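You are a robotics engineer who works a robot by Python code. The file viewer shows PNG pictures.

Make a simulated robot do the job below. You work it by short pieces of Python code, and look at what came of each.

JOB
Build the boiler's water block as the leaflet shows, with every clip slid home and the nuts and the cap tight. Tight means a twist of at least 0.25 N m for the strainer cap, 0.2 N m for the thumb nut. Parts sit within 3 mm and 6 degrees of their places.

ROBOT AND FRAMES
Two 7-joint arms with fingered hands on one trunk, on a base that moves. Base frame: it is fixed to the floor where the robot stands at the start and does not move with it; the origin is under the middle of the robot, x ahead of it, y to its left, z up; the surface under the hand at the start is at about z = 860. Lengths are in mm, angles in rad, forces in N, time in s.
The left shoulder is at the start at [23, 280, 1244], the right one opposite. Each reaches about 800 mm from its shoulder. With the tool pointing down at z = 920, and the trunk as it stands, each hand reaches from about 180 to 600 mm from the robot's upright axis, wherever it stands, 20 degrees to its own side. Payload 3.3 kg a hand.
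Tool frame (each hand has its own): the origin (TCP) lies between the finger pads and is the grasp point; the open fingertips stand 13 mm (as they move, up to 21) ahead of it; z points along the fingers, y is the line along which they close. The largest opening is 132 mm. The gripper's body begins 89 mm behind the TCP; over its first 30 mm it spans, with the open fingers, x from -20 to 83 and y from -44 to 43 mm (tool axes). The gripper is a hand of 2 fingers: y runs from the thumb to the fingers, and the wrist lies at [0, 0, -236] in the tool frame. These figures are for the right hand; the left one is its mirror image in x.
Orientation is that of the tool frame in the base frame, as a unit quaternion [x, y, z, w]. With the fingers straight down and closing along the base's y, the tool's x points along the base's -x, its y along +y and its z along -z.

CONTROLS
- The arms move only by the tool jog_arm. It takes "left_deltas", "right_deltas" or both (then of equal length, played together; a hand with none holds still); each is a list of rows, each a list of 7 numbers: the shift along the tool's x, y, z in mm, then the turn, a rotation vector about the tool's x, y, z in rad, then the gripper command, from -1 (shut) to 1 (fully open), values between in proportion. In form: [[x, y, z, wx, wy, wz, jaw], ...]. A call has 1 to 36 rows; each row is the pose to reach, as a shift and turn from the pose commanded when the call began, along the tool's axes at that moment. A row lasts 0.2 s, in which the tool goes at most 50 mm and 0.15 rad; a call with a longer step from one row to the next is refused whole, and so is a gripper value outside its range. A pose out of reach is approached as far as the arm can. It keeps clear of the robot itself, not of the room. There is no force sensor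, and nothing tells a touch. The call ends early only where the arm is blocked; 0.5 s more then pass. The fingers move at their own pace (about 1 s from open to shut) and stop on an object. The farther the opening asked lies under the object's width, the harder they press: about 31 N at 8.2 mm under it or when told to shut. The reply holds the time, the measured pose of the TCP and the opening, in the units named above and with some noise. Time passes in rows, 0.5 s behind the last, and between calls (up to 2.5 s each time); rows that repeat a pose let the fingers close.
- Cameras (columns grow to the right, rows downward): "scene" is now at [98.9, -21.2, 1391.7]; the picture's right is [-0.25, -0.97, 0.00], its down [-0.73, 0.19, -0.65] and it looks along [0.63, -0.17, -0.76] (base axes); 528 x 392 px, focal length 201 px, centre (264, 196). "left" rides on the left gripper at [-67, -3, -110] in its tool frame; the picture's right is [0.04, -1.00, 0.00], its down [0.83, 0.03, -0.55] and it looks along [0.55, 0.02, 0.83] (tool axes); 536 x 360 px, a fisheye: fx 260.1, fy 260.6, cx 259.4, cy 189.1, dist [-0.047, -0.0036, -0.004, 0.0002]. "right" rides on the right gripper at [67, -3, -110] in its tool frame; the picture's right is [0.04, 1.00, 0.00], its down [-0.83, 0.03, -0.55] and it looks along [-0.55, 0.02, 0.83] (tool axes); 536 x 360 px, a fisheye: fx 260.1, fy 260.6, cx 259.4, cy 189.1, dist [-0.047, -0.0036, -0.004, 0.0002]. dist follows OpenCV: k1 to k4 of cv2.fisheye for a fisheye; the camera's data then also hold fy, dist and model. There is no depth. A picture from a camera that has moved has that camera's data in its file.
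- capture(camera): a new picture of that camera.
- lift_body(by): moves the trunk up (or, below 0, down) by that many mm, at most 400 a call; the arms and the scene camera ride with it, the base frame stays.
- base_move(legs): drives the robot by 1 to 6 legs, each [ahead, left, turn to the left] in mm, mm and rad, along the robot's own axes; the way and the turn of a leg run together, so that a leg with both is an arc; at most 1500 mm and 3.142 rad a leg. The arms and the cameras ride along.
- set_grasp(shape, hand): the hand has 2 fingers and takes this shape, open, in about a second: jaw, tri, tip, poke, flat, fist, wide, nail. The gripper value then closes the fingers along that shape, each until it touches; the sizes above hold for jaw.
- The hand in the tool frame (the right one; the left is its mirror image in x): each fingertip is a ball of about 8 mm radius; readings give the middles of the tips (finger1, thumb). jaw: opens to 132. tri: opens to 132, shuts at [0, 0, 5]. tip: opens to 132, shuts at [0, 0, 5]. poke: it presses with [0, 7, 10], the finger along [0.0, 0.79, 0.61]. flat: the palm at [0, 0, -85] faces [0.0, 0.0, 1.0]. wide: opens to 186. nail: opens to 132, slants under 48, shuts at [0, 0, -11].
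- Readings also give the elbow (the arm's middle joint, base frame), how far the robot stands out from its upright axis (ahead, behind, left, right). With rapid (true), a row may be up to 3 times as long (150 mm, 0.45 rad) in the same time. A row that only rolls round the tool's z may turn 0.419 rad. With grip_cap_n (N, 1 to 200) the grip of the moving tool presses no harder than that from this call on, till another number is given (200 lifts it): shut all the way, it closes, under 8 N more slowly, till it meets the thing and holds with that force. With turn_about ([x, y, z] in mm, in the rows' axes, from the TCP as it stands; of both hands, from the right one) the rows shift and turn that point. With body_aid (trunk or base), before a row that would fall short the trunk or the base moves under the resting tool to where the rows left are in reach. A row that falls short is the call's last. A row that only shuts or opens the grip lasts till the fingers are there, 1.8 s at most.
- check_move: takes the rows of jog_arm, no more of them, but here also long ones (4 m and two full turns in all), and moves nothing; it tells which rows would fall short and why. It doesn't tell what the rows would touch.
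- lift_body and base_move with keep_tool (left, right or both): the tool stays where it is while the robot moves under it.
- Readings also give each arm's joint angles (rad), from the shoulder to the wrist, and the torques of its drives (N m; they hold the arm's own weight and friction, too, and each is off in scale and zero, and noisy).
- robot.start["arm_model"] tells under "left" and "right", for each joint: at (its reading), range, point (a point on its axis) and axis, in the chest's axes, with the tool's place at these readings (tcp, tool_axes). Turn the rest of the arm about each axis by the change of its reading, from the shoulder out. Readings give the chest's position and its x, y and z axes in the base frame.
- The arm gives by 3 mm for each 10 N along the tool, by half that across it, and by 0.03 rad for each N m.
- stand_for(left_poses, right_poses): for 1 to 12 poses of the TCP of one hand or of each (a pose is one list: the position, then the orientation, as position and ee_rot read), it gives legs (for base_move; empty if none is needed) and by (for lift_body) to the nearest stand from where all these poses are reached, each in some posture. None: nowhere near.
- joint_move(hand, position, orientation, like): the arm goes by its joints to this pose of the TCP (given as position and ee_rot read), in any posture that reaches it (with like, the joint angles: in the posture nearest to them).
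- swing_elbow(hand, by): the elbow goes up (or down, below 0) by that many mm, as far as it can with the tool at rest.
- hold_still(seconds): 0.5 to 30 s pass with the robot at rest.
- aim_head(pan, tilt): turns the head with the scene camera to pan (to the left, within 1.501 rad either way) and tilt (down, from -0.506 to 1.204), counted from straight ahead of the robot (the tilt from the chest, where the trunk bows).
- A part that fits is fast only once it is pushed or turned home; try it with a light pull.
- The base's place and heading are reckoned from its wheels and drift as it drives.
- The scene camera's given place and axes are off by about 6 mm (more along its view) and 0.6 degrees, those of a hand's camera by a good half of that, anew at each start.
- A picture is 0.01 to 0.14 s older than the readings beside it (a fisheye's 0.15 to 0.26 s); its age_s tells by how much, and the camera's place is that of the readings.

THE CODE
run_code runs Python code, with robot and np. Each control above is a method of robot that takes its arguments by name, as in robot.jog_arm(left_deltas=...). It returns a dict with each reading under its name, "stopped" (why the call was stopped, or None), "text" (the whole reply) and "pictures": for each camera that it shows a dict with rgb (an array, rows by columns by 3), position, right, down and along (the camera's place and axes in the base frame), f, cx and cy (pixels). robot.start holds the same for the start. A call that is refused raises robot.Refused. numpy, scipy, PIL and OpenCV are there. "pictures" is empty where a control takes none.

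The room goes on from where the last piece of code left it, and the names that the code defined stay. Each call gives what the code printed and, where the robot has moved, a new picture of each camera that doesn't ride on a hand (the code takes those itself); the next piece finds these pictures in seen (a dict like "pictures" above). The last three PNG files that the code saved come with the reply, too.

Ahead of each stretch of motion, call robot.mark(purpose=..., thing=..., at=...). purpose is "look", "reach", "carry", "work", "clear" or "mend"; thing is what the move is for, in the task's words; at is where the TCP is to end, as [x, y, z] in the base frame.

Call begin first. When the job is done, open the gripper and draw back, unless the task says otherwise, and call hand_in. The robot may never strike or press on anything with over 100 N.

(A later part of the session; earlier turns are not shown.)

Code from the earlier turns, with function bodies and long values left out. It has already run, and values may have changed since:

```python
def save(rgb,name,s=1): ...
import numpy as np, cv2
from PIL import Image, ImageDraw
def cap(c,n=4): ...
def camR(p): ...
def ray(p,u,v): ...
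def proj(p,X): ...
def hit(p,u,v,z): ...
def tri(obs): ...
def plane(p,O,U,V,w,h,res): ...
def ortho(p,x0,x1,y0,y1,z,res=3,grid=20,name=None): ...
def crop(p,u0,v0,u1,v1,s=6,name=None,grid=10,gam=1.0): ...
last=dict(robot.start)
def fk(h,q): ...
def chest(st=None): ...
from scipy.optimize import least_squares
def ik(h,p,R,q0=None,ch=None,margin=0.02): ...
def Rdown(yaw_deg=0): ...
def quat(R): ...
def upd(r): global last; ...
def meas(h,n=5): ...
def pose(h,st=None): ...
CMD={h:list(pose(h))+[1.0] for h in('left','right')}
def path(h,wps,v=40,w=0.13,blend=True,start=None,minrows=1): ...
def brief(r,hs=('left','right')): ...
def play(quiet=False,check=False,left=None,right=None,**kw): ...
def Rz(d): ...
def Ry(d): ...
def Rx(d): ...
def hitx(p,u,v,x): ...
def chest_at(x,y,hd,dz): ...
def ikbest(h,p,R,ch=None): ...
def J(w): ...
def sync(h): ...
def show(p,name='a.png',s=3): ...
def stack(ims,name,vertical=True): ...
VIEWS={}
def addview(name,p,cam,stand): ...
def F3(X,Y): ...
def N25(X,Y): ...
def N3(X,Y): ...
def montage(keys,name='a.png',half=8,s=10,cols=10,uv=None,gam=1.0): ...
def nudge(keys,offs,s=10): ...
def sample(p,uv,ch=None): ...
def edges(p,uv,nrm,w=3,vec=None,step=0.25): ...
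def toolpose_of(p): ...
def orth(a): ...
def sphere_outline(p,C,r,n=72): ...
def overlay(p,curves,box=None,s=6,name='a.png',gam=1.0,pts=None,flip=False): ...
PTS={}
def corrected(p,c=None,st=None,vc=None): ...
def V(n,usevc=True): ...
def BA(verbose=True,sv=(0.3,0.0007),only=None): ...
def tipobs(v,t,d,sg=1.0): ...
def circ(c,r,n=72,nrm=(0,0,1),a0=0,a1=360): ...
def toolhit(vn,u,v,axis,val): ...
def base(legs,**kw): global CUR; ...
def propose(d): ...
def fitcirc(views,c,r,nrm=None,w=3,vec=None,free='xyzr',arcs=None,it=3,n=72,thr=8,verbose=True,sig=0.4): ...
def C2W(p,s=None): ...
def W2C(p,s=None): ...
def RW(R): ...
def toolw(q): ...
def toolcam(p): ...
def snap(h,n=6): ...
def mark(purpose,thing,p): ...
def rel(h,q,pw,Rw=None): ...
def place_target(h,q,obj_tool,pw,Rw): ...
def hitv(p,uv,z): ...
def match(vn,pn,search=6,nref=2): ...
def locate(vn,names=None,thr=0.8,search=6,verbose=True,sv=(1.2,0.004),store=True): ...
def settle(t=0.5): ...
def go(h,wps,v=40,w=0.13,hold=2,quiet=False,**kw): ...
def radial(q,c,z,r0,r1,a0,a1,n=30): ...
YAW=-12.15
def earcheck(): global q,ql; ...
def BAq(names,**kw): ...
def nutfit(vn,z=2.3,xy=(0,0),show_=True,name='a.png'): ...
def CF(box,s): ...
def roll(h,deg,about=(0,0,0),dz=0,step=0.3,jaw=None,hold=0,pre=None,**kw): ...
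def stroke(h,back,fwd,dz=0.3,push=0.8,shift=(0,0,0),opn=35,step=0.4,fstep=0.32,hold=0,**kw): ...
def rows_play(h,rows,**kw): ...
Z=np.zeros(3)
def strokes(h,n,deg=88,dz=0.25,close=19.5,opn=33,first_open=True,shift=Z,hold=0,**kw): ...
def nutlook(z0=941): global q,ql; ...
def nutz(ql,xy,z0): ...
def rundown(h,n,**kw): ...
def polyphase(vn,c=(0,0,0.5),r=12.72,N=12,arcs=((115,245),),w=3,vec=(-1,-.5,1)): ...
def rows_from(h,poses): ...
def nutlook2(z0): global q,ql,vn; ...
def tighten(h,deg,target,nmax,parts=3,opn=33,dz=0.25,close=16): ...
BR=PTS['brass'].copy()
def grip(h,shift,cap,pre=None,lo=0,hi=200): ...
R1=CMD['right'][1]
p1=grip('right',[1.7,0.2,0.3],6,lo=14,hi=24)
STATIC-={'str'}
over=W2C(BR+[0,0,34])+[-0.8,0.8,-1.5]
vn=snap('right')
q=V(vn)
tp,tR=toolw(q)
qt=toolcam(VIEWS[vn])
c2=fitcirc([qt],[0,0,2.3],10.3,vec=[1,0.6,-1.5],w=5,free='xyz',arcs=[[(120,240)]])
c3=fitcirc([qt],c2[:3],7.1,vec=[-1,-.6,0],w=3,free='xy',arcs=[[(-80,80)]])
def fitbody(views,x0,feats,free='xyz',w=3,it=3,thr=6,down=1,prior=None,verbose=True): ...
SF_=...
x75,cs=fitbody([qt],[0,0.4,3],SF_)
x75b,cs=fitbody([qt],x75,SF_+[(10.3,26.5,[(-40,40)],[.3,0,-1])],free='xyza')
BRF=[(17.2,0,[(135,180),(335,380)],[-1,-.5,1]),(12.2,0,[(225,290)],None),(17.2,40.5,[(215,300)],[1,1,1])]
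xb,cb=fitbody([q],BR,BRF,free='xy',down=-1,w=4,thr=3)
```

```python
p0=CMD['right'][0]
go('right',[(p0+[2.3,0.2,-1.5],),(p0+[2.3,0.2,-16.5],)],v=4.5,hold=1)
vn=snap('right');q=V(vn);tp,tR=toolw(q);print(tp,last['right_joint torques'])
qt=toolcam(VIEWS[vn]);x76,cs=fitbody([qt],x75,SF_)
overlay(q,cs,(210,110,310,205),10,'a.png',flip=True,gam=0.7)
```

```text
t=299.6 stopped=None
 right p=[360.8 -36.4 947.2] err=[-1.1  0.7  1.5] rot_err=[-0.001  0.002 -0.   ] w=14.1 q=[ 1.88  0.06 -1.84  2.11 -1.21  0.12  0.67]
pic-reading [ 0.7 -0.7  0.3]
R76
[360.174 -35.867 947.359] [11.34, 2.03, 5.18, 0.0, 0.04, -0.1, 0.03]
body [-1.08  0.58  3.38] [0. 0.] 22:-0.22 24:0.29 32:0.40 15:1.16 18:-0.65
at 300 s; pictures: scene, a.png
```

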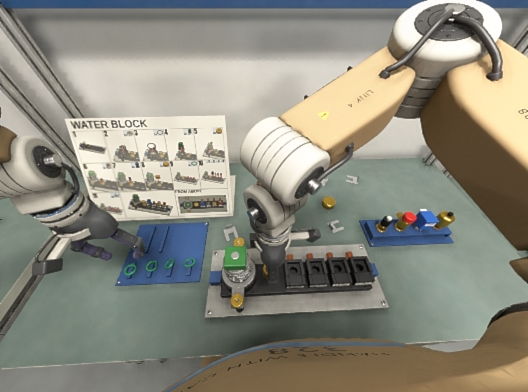

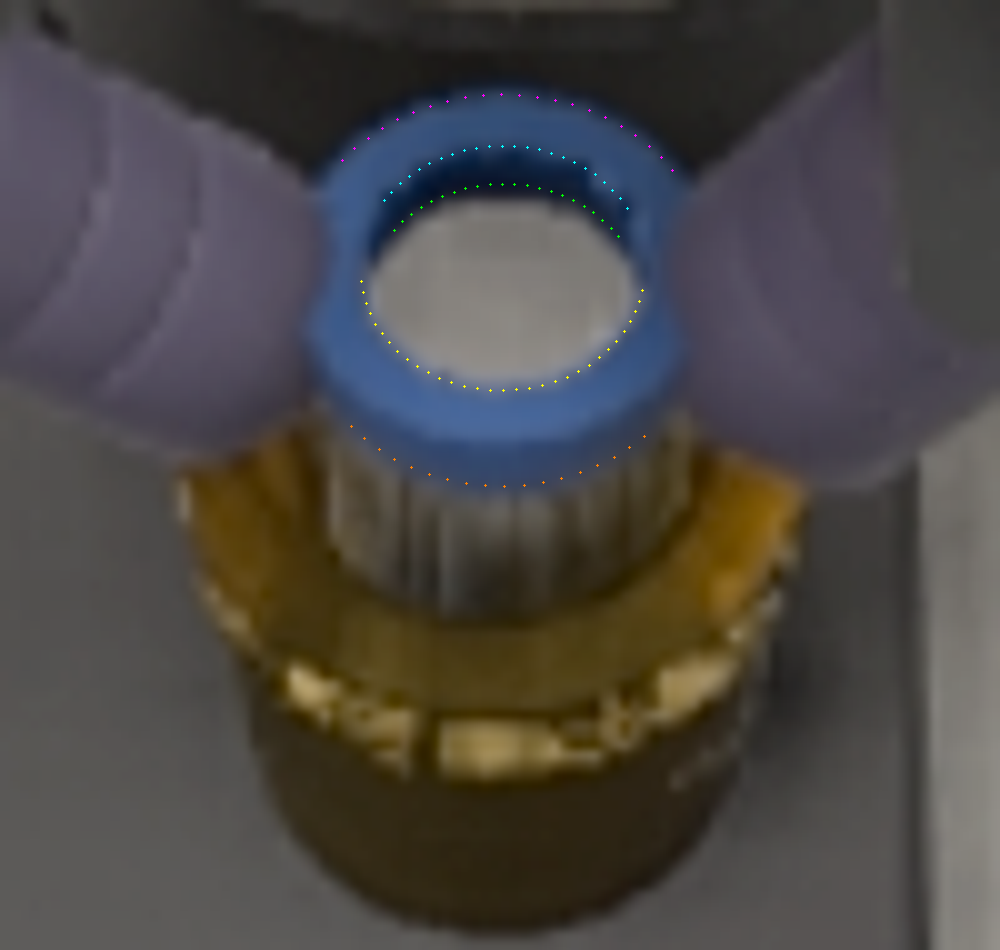

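```python
p0=CMD['right'][0];R_=CMD['right'][1]
play(right=[[p0+[-0.5,0,-1.5],R_,-1],[p0+[-0.5,0,-1.5],R_,J(30)]],quiet=True)
mark('clear','strainer',p0+[0,0,20])
go('right',[(p0+[0,-3,20],)],v=20)
vn=snap('right');q=V(vn);tp,tR=toolw(q);print(tp)
xb,cb=fitbody([q],BR,BRF,free='xy',down=-1,w=4,thr=3)
zs=np.arange(922,940,0.5);u=[proj(q,[*xb[:2],z]) for z in zs]
c=fitcirc([q],[*xb[:2],931],10.3,vec=[1,0.6,-1.5],w=6,free='z')
overlay(q,cb+[proj(q,circ(c[:3],10.3,36))],(210,95,310,190),10,'a.png',flip=True,gam=0.7)
```

```text
t=302.1 stopped=None
 right p=[360.9 -39.2 966.5] err=[-1.   0.9  0.8] rot_err=[-0.002 -0.001 -0.   ] w=29.2 q=[ 1.94  0.08 -1.81  2.13 -1.21  0.18  0.69]
pic-reading [ 0.  -0.9  0.9]
R77
[359.911 -38.762 966.966]
body [359.4  -36.9  929.68] [0. 0.] 18:-0.12 12:-0.07 17:0.02
circle [359.4  -36.9  936.26  10.3 ] [0. 0.] n [69] med 0.38
at 302 s; pictures: scene, a.png
```

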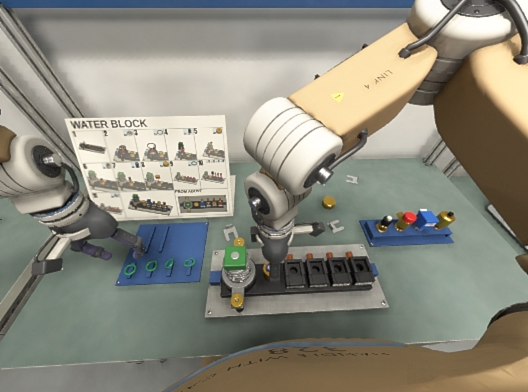

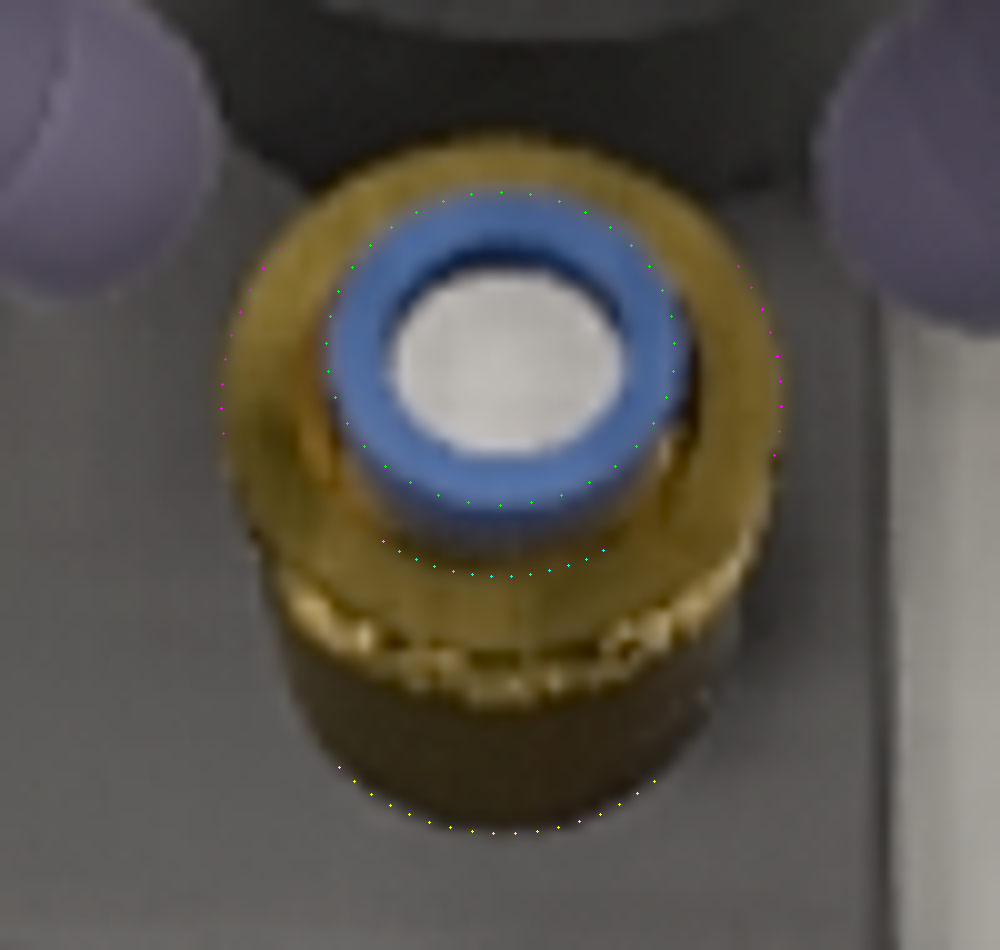

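```python
import inspect
a=snap('right');b=snap('scene');c=snap('left');print(a,b,c)
show(V(a),'a.png');Image.fromarray(V(b)['rgb']).resize((1584,1176),Image.LANCZOS).save('b.png');show(V(c),'c.png')
```

```text
pic-reading [ 0.  -0.9  0.9]
R78
S79
pic-reading [ 0.2 -0.3  0.8]
L80
R78 S79 L80
at 302 s; pictures: a.png, b.png, c.png
```

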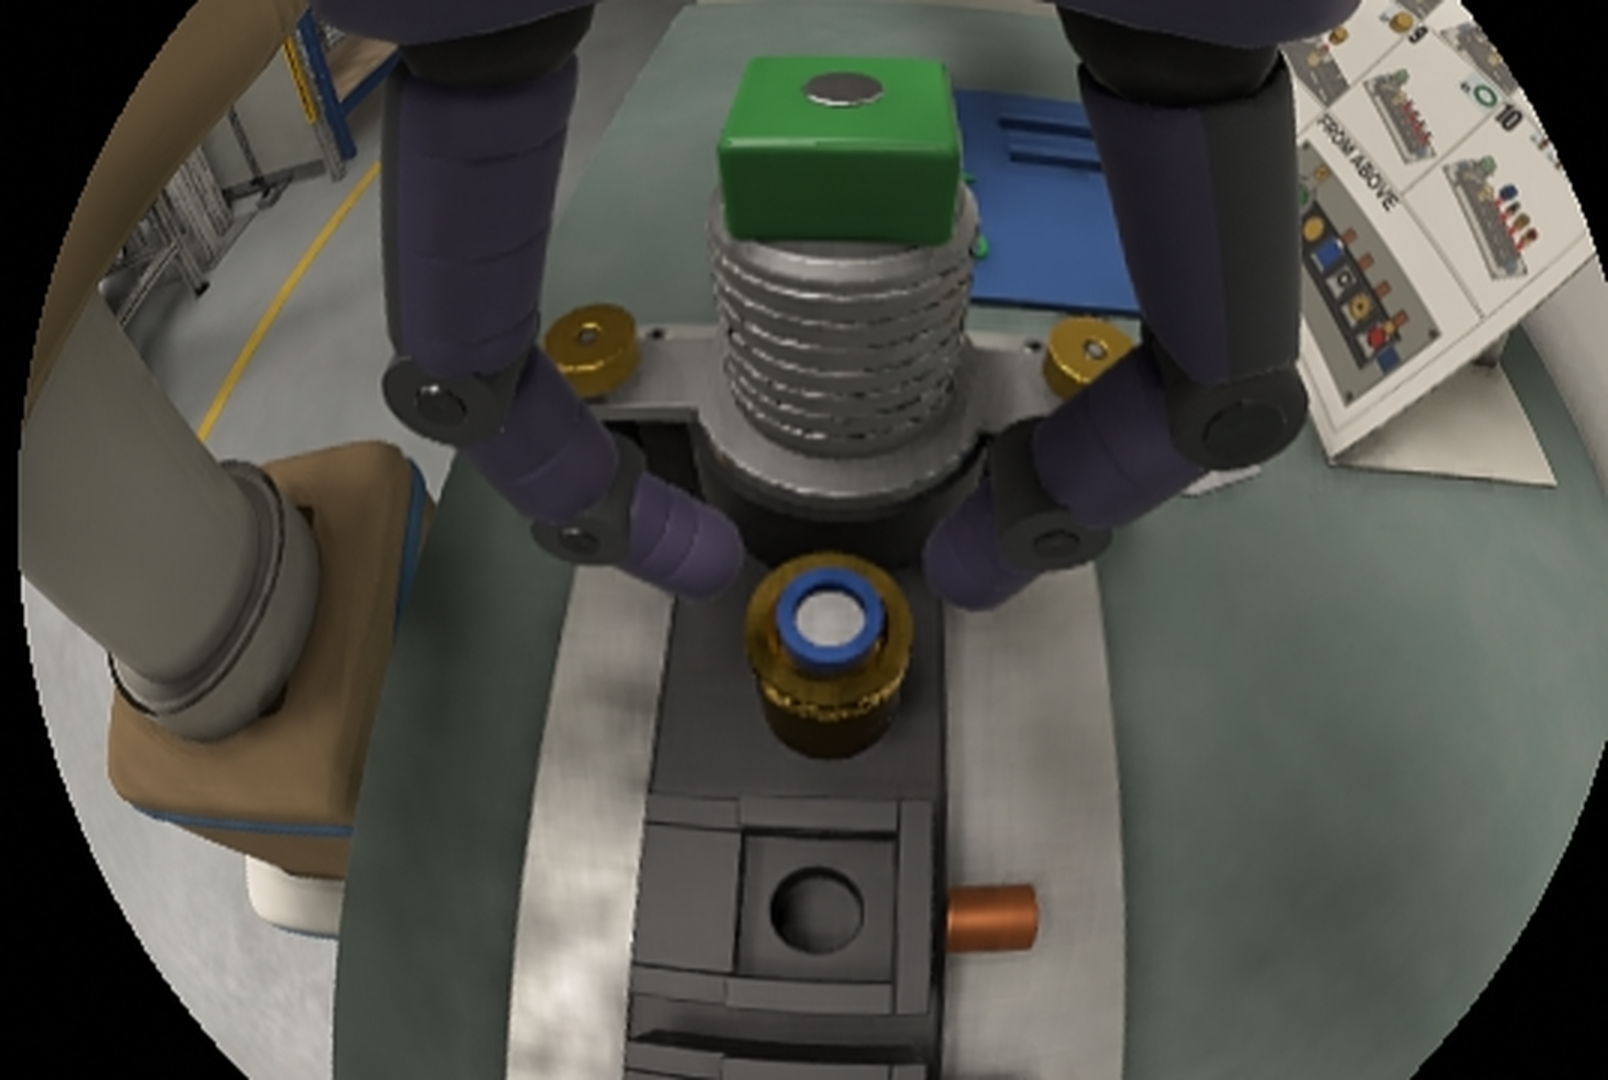

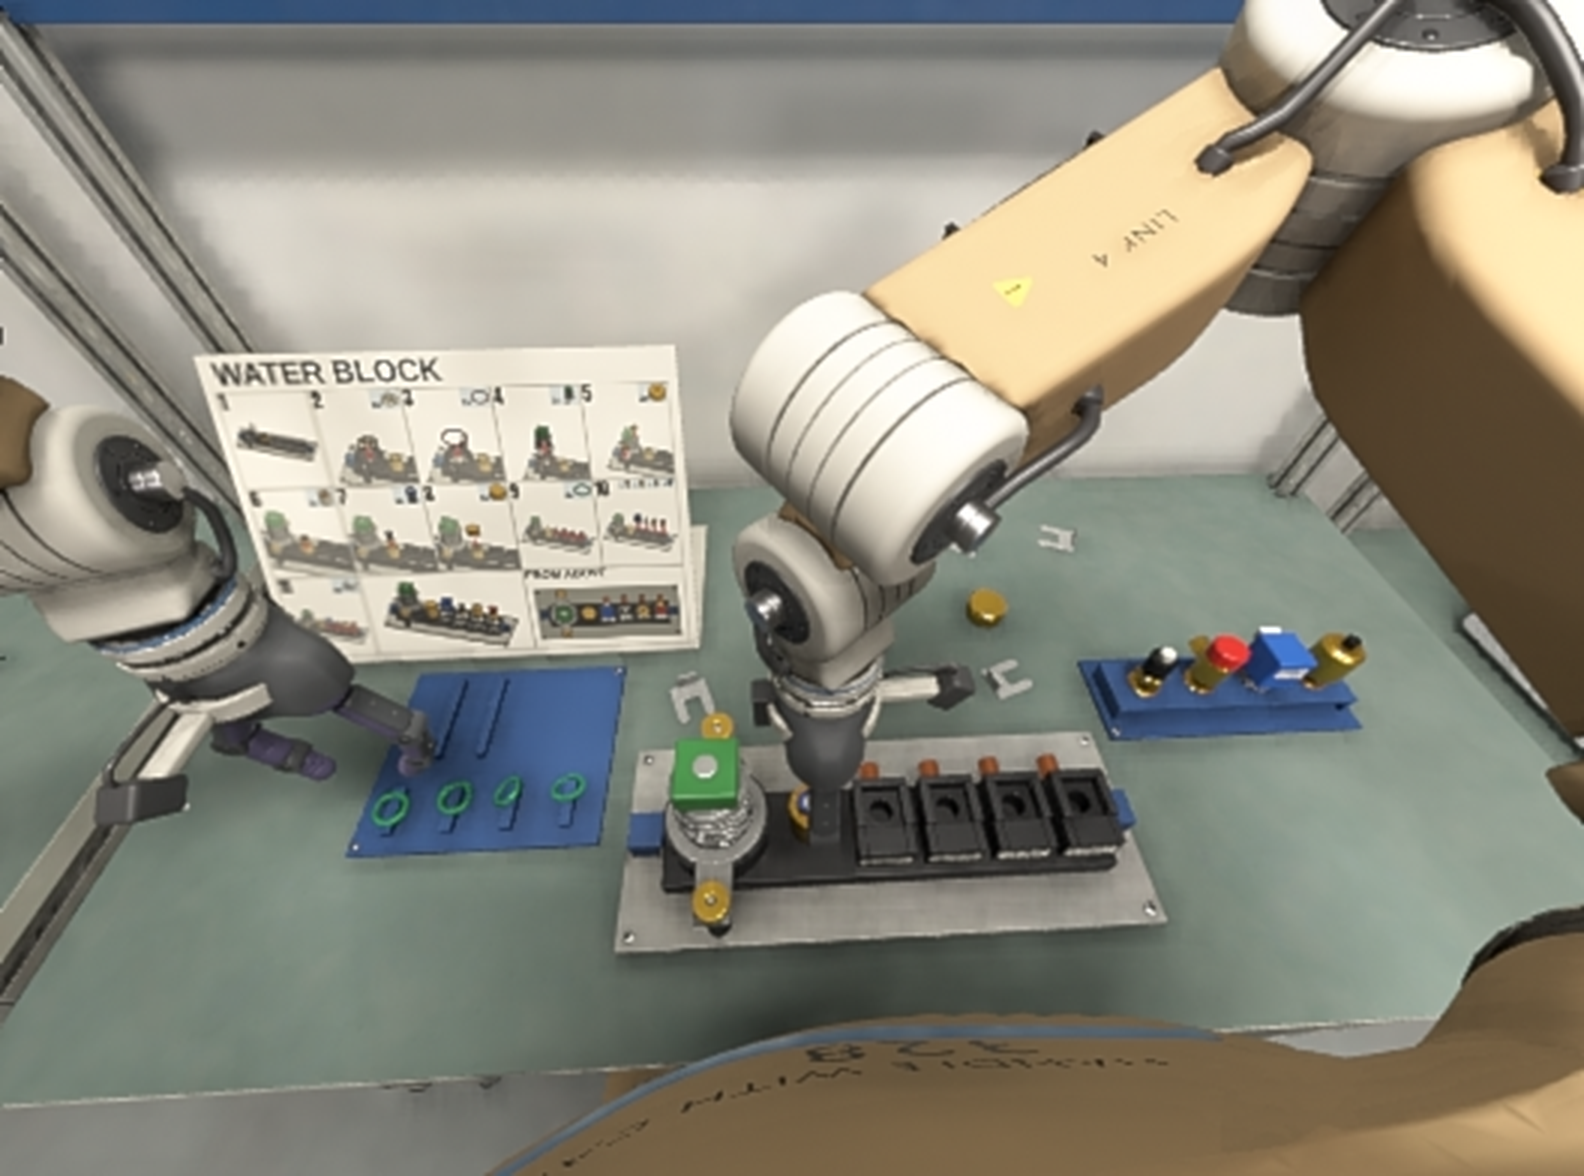

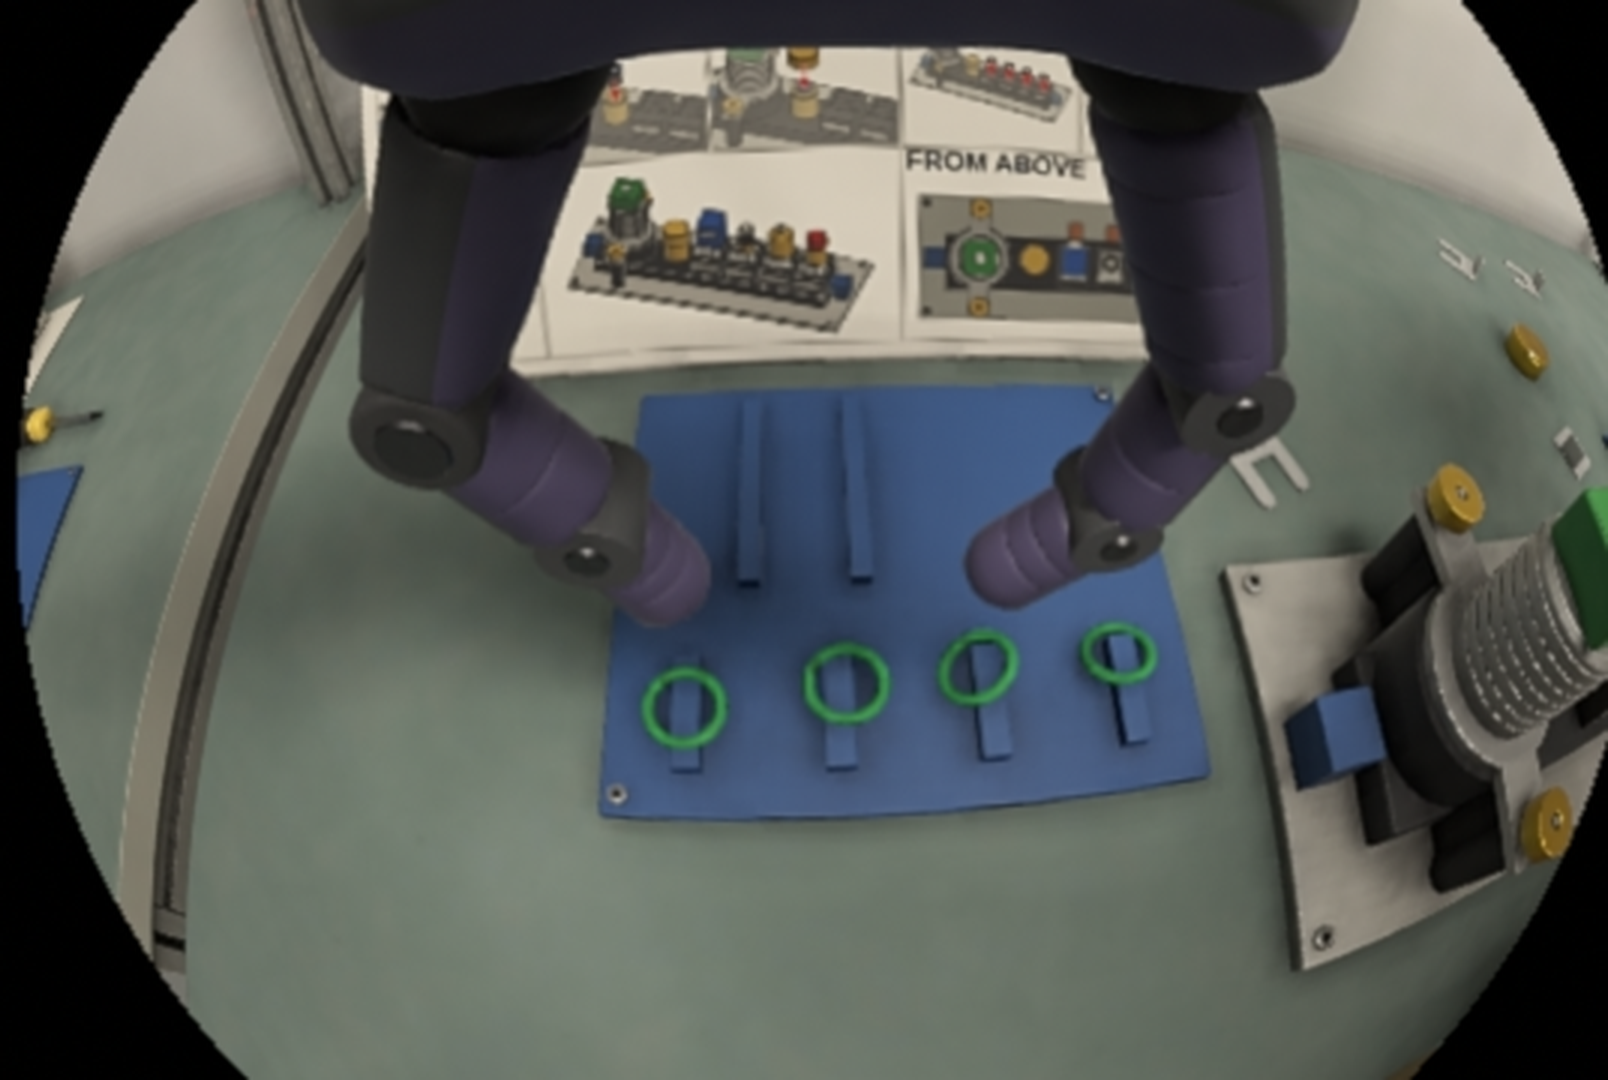

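```python
c=PTS['cap']
mark('reach','strainer cap',W2C([c[0],c[1],878]))
wps=[(W2C([385,-85,975]),RW(Rdown(80)),J(40)),(W2C([c[0]-15,c[1]+20,945]),RW(Rdown(88)),J(58)),(W2C([c[0],c[1],915]),RW(Rdown(90)),J(58))]
play(right=path('right',wps),check=True)
go('right',wps,hold=3)
a=snap('right');q=locate(a);show(q,'a.png')
```

```text
every row is in reach
right fingertips at the last pose, as now bent (base frame): [[521.0, -296.0, 911.0], [568.0, -296.0, 912.0]]
t=305.7 stopped=None
 right p=[ 546.1 -295.7  917.2] err=[1.4 0.8 2.2] rot_err=[0.    0.    0.003] w=56.4 q=[ 1.84  0.59 -2.18  1.41 -1.15  0.28 -0.77]
pic-reading [-0.5 -2.1  1. ]
R81
too few {}
at 306 s; pictures: scene, a.png
```

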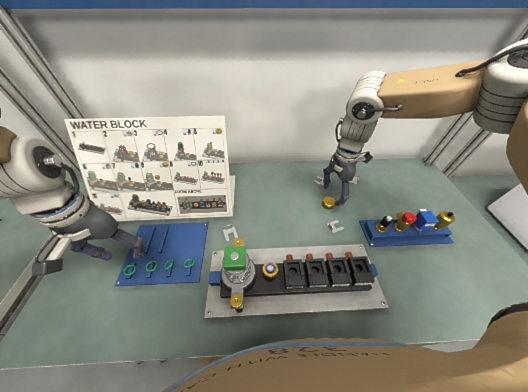

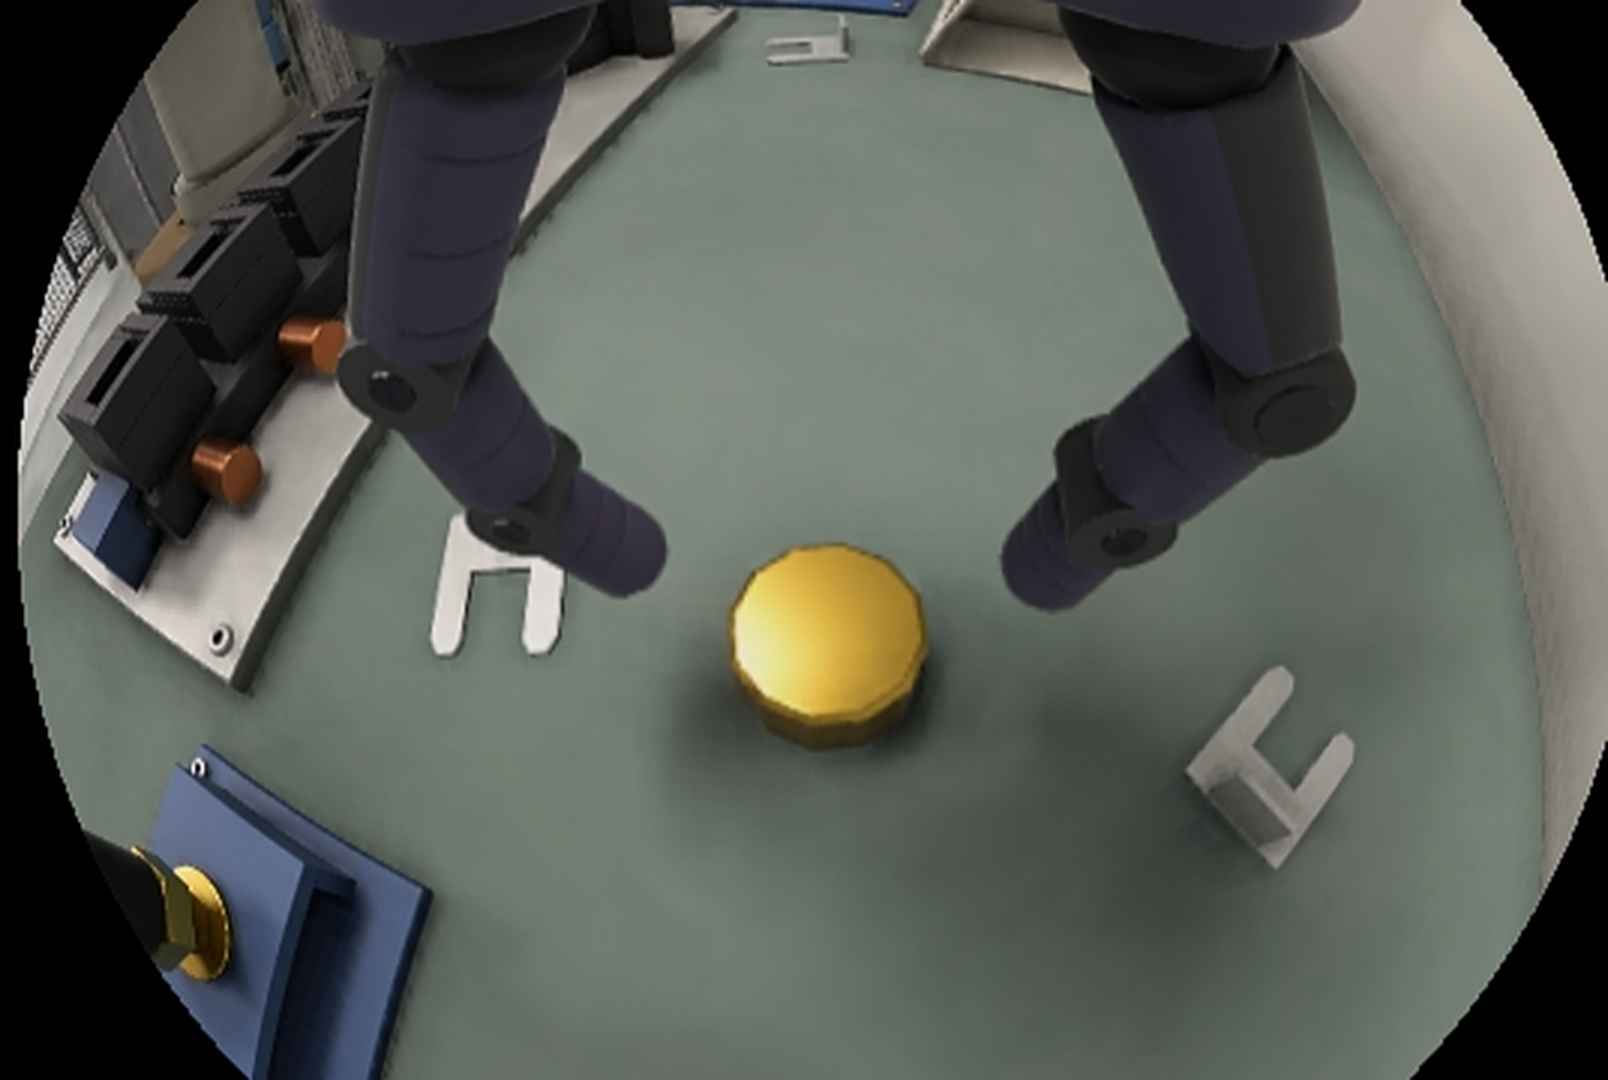

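```python
q=V('R81');tp,tR=toolw(q);print(tp)
box=(215,105,300,190);im=crop(q,*box,s=12,grid=0).rotate(180);im.save('a.png')
for n in ['scrFR','rackFL','cap']: print(n,proj(q,PTS[n]))
s=snap('scene')
```

```text
[ 544.901 -295.83   917.705]
scrFR [461.111 144.426]
rackFL [468.568 101.676]
cap [259.689 146.428]
S82
at 306 s; pictures: a.png
```

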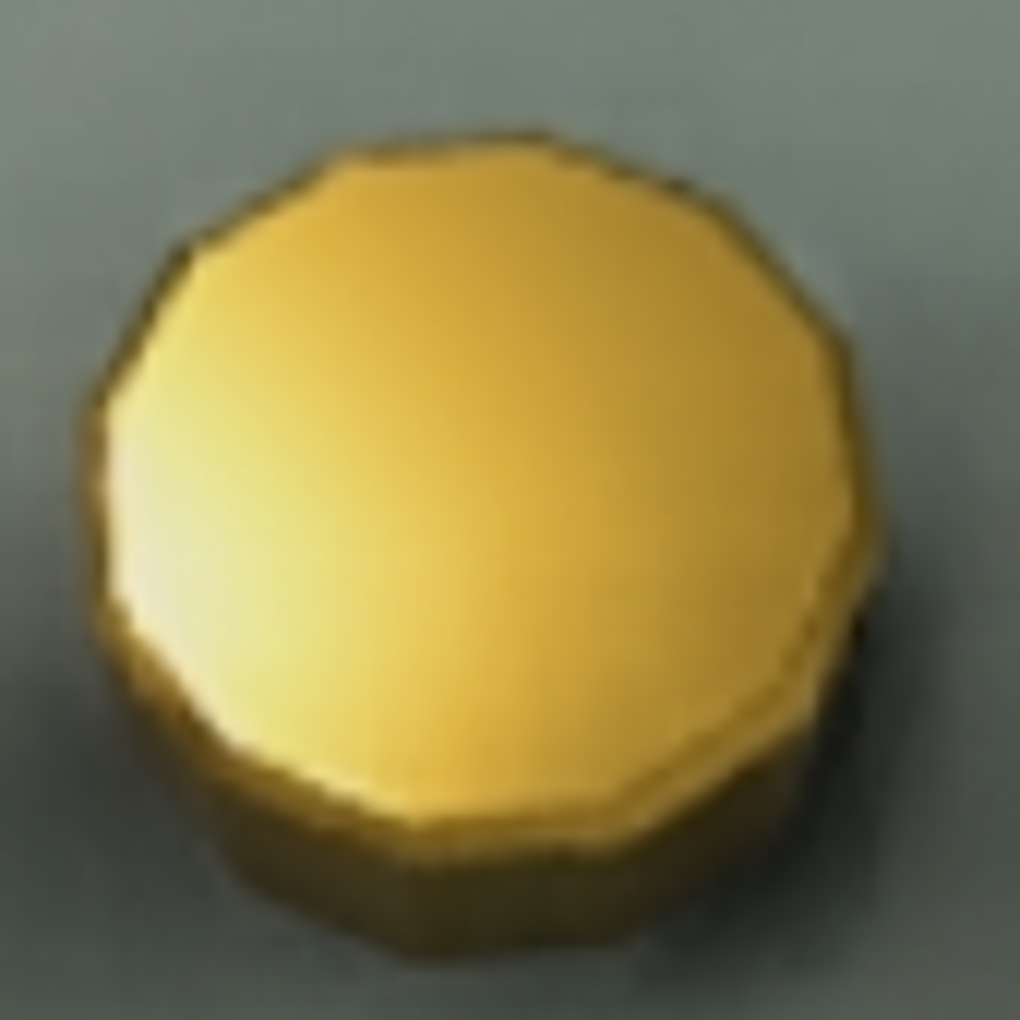

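```python
f=CF(box,12)
cs=[(345,160),(540,148),(715,215),(835,350),(855,520),(790,690),(625,808),(415,822),(235,750),(115,600),(108,415),(197,255)]
P=np.array([hit(q,*f(*c),879) for c in cs]);m=P.mean(0);d=P-m
print(m,np.hypot(d[:,0],d[:,1]).round(1),(np.degrees(np.arctan2(d[:,1],d[:,0]))%30).round(1))
# bottom corners
for t,b in(((415,858),(412,962)),((628,845),(618,945))):
    B=hit(q,*f(*b),860.5);
    for z in (876,877,878,879,880): print(z,(hit(q,*f(*t),z)-B).round(1),end=' ')
    print(B,np.linalg.norm((B-m)[:2]))
print(np.degrees(np.arctan2(tR[1,1],tR[0,1])))
```

```text
[ 543.857 -293.532  879.   ] [20.1 19.6 19.7 19.9 19.4 19.8 19.8 19.5 19.7 20.  19.8 19.9] [24.2 23.1 22.6 22.6 23.6 23.9 23.4 23.  24.2 24.1 23.4 22.7]
876 [ 0.5  1.1 15.5] 877 [ 0.6  0.8 16.5] 878 [ 0.6  0.5 17.5] 879 [ 0.7  0.1 18.5] 880 [ 0.7 -0.2 19.5] [ 540.892 -314.865  860.5  ] 21.538504547935315
876 [-0.   0.8 15.5] 877 [-0.   0.5 16.5] 878 [-0.1  0.1 17.5] 879 [-0.1 -0.2 18.5] 880 [-0.1 -0.5 19.5] [ 552.037 -313.444  860.5  ] 21.527060203635738
-179.78006311392323
at 306 s; pictures: none, as the robot has not moved
```

```python
p,R=rel('right',q,[543.9,-293.7,877.8],Rdown(98.4))
mark('reach','strainer cap',p)
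go('right',[(p+[0,0,18],R,J(54)),(p,R,J(52))],v=16,hold=2)
a=snap('right');qq=V(a);print(toolw(qq)[0])
pg=grip('right',Z,15,lo=33,hi=44)
a=snap('right');qq=V(a);print(toolw(qq)[0]);show(qq,'a.png')
```

```text
t=307.2 stopped=None
 right p=[ 542.8 -292.3  877.7] err=[-0.9  2.1  2.6] rot_err=[-0.006 -0.002  0.   ] w=52.6 q=[ 1.76  0.58 -2.21  1.39 -1.06  0.23 -0.89]
pic-reading [ 0.  -0.6 -0.1]
R83
[ 541.878 -291.679  877.67 ]
t=308.7 stopped=None
 right p=[ 542.9 -292.5  877.6] err=[-0.8  1.9  2.5] rot_err=[-0.006 -0.002  0.   ] w=36.5 q=[ 1.76  0.58 -2.21  1.39 -1.06  0.23 -0.89]
[[0.2, 25.0, 4.5], [0.3, -26.7, 4.6]]
pic-reading [-0.  -0.5 -0.1]
R84
[ 541.935 -291.829  877.569]
at 309 s; pictures: scene, a.png
```

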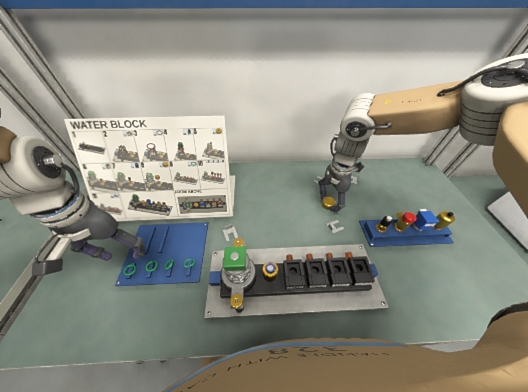

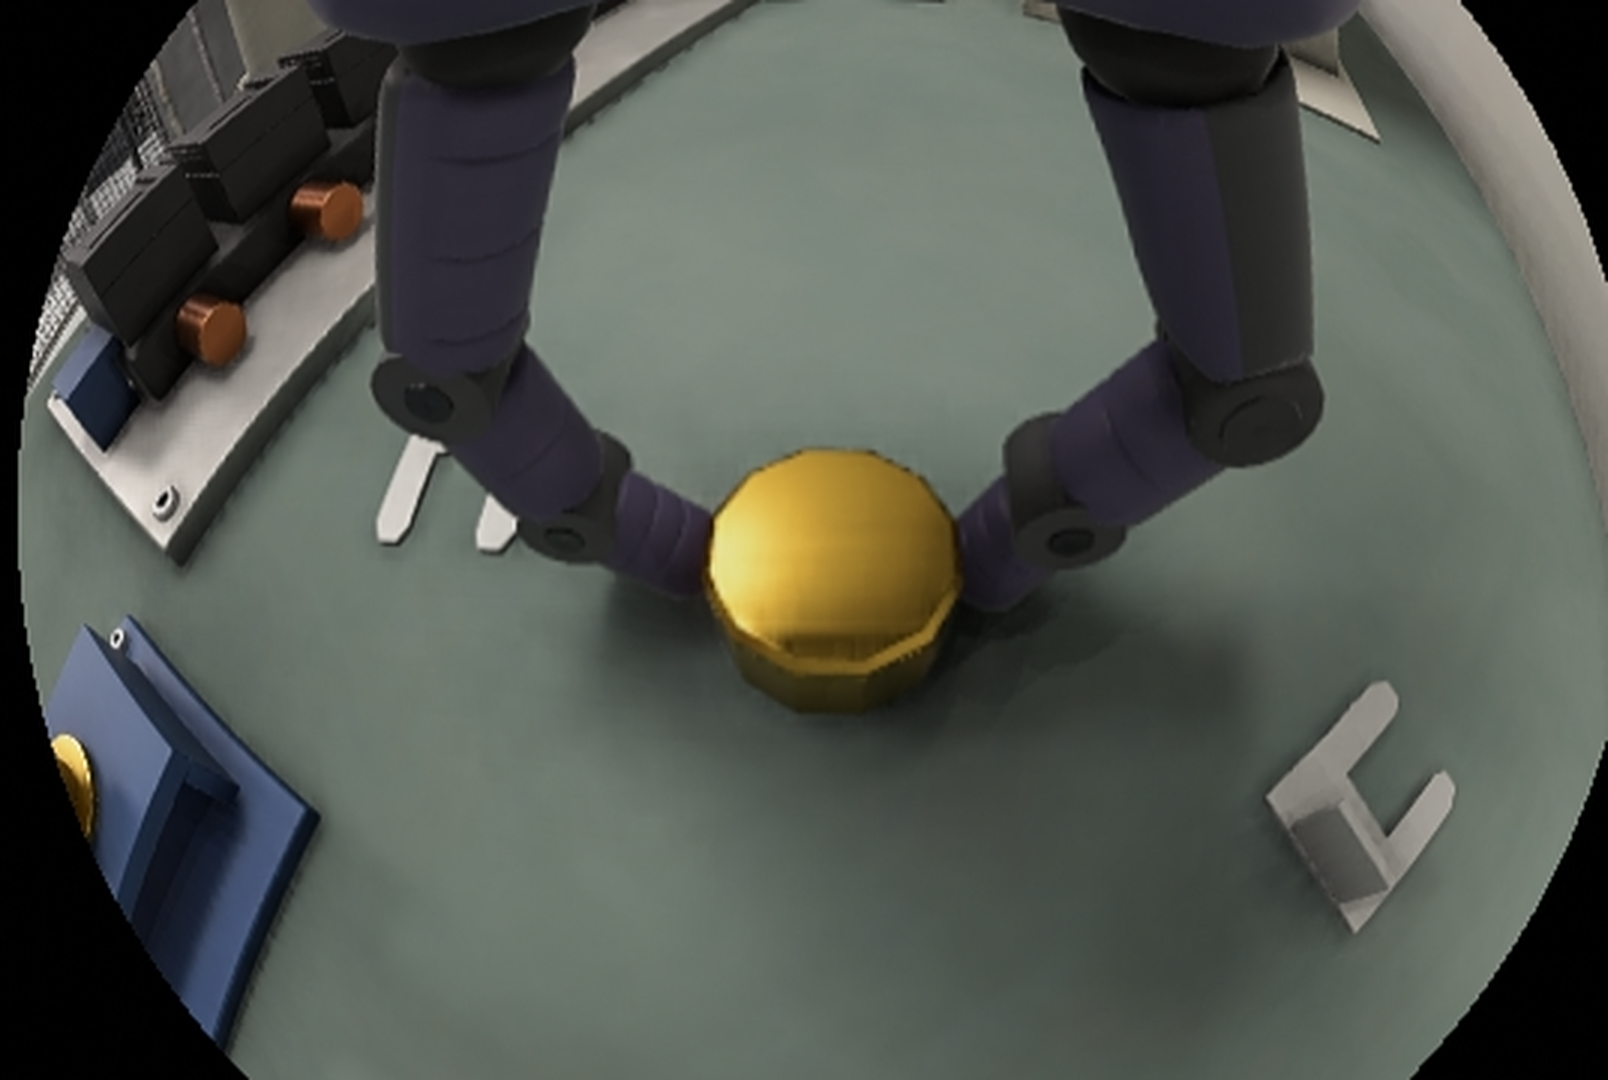

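```python
STATIC.discard('cap')
BRp=np.array([359.4,-37.2,929.7])
tgt=W2C([BRp[0],BRp[1],967])
mark('carry','strainer cap',W2C([BRp[0],BRp[1],940]))
R2=RW(Rdown(YAW+90+35))
wps=[(CMD['right'][0]+[0,0,25],None,-1),(W2C([480,-200,965]),RW(Rdown(103)),-1),(W2C([385,-75,974]),RW(Rdown(110)),-1),(tgt,R2,-1)]
go('right',wps,hold=3)
a=snap('right');q=locate(a);show(q,'a.png');print(toolw(q)[0])
```

```text
t=312.4 stopped=None
 right p=[360.2 -37.8 968.5] err=[-0.2  0.3  1.5] rot_err=[-0.004  0.001 -0.002] w=36.0 q=[ 1.96  0.06 -1.83  2.13 -1.18  0.2   0.09]
pic-reading [-0.3 -1.3 -0. ]
R85
too few {'trayFR': array([ 51.149, 169.478])}
[359.042 -37.55  968.499]
at 312 s; pictures: scene, a.png
```

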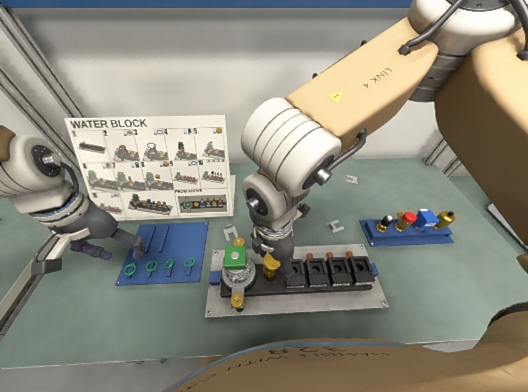

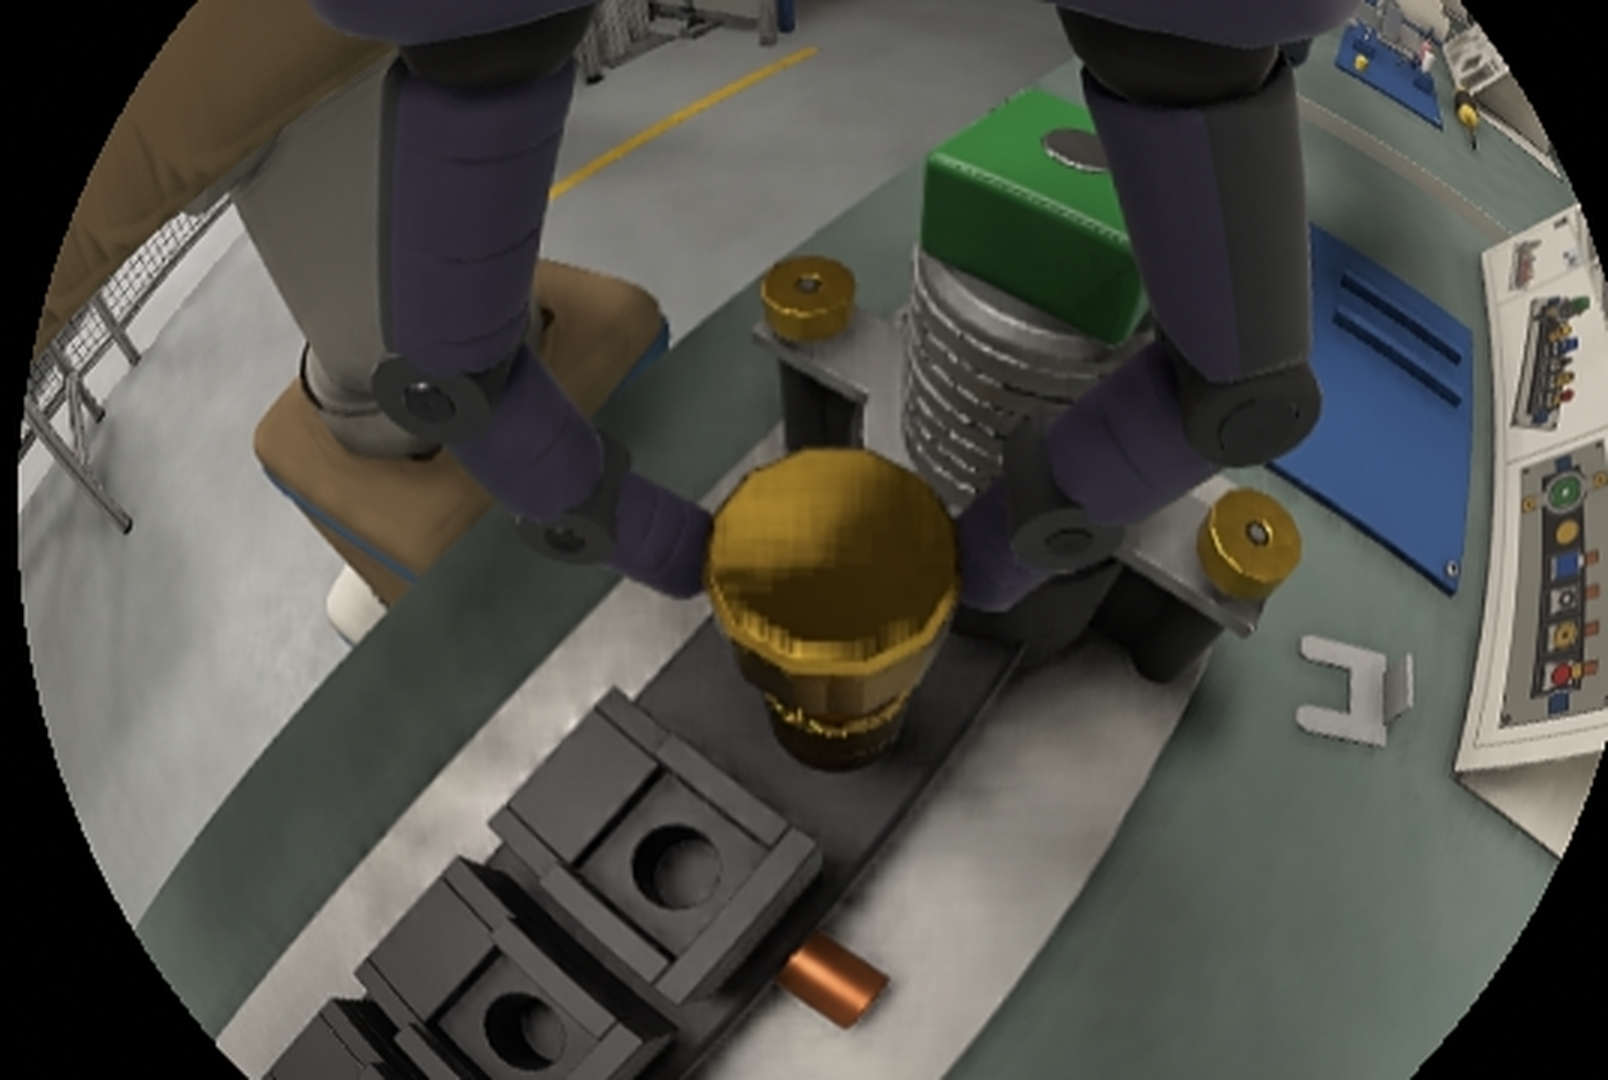

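```python
q=V('R85')
for n in ['studN','studF','trayFR','brass']: print(n,proj(q,PTS[n]), 'flipped', (535.5-proj(q,PTS[n])[0])*3,(359.5-proj(q,PTS[n])[1])*3)
qt=toolcam(VIEWS['R84'])
box=(205,110,310,220);im=crop(VIEWS['R84'],*box,s=10,grid=0).rotate(180);im.save('a.png')
# overlay of housing + studs
overlay(q,[proj(q,circ(BRp,17.2)),proj(q,circ(BRp-[0,0,40.5],17.2)),proj(q,circ(PTS['studN'],12.7)),proj(q,circ(PTS['studF'],12.7))],box=(90,90,310,290),s=6,name='b.png',flip=True,gam=0.7);
```

```text
studN [265.89  265.655] flipped 808.8295130769739 281.53384671941046
studF [117.601 183.955] flipped 1253.6978055591176 526.6346073007655
trayFR [ 52.129 170.974] flipped 1450.1141714756095 565.5783209803272
brass [256.965 147.164] flipped 835.6052805951565 637.0086194459933
at 312 s; pictures: a.png, b.png
```

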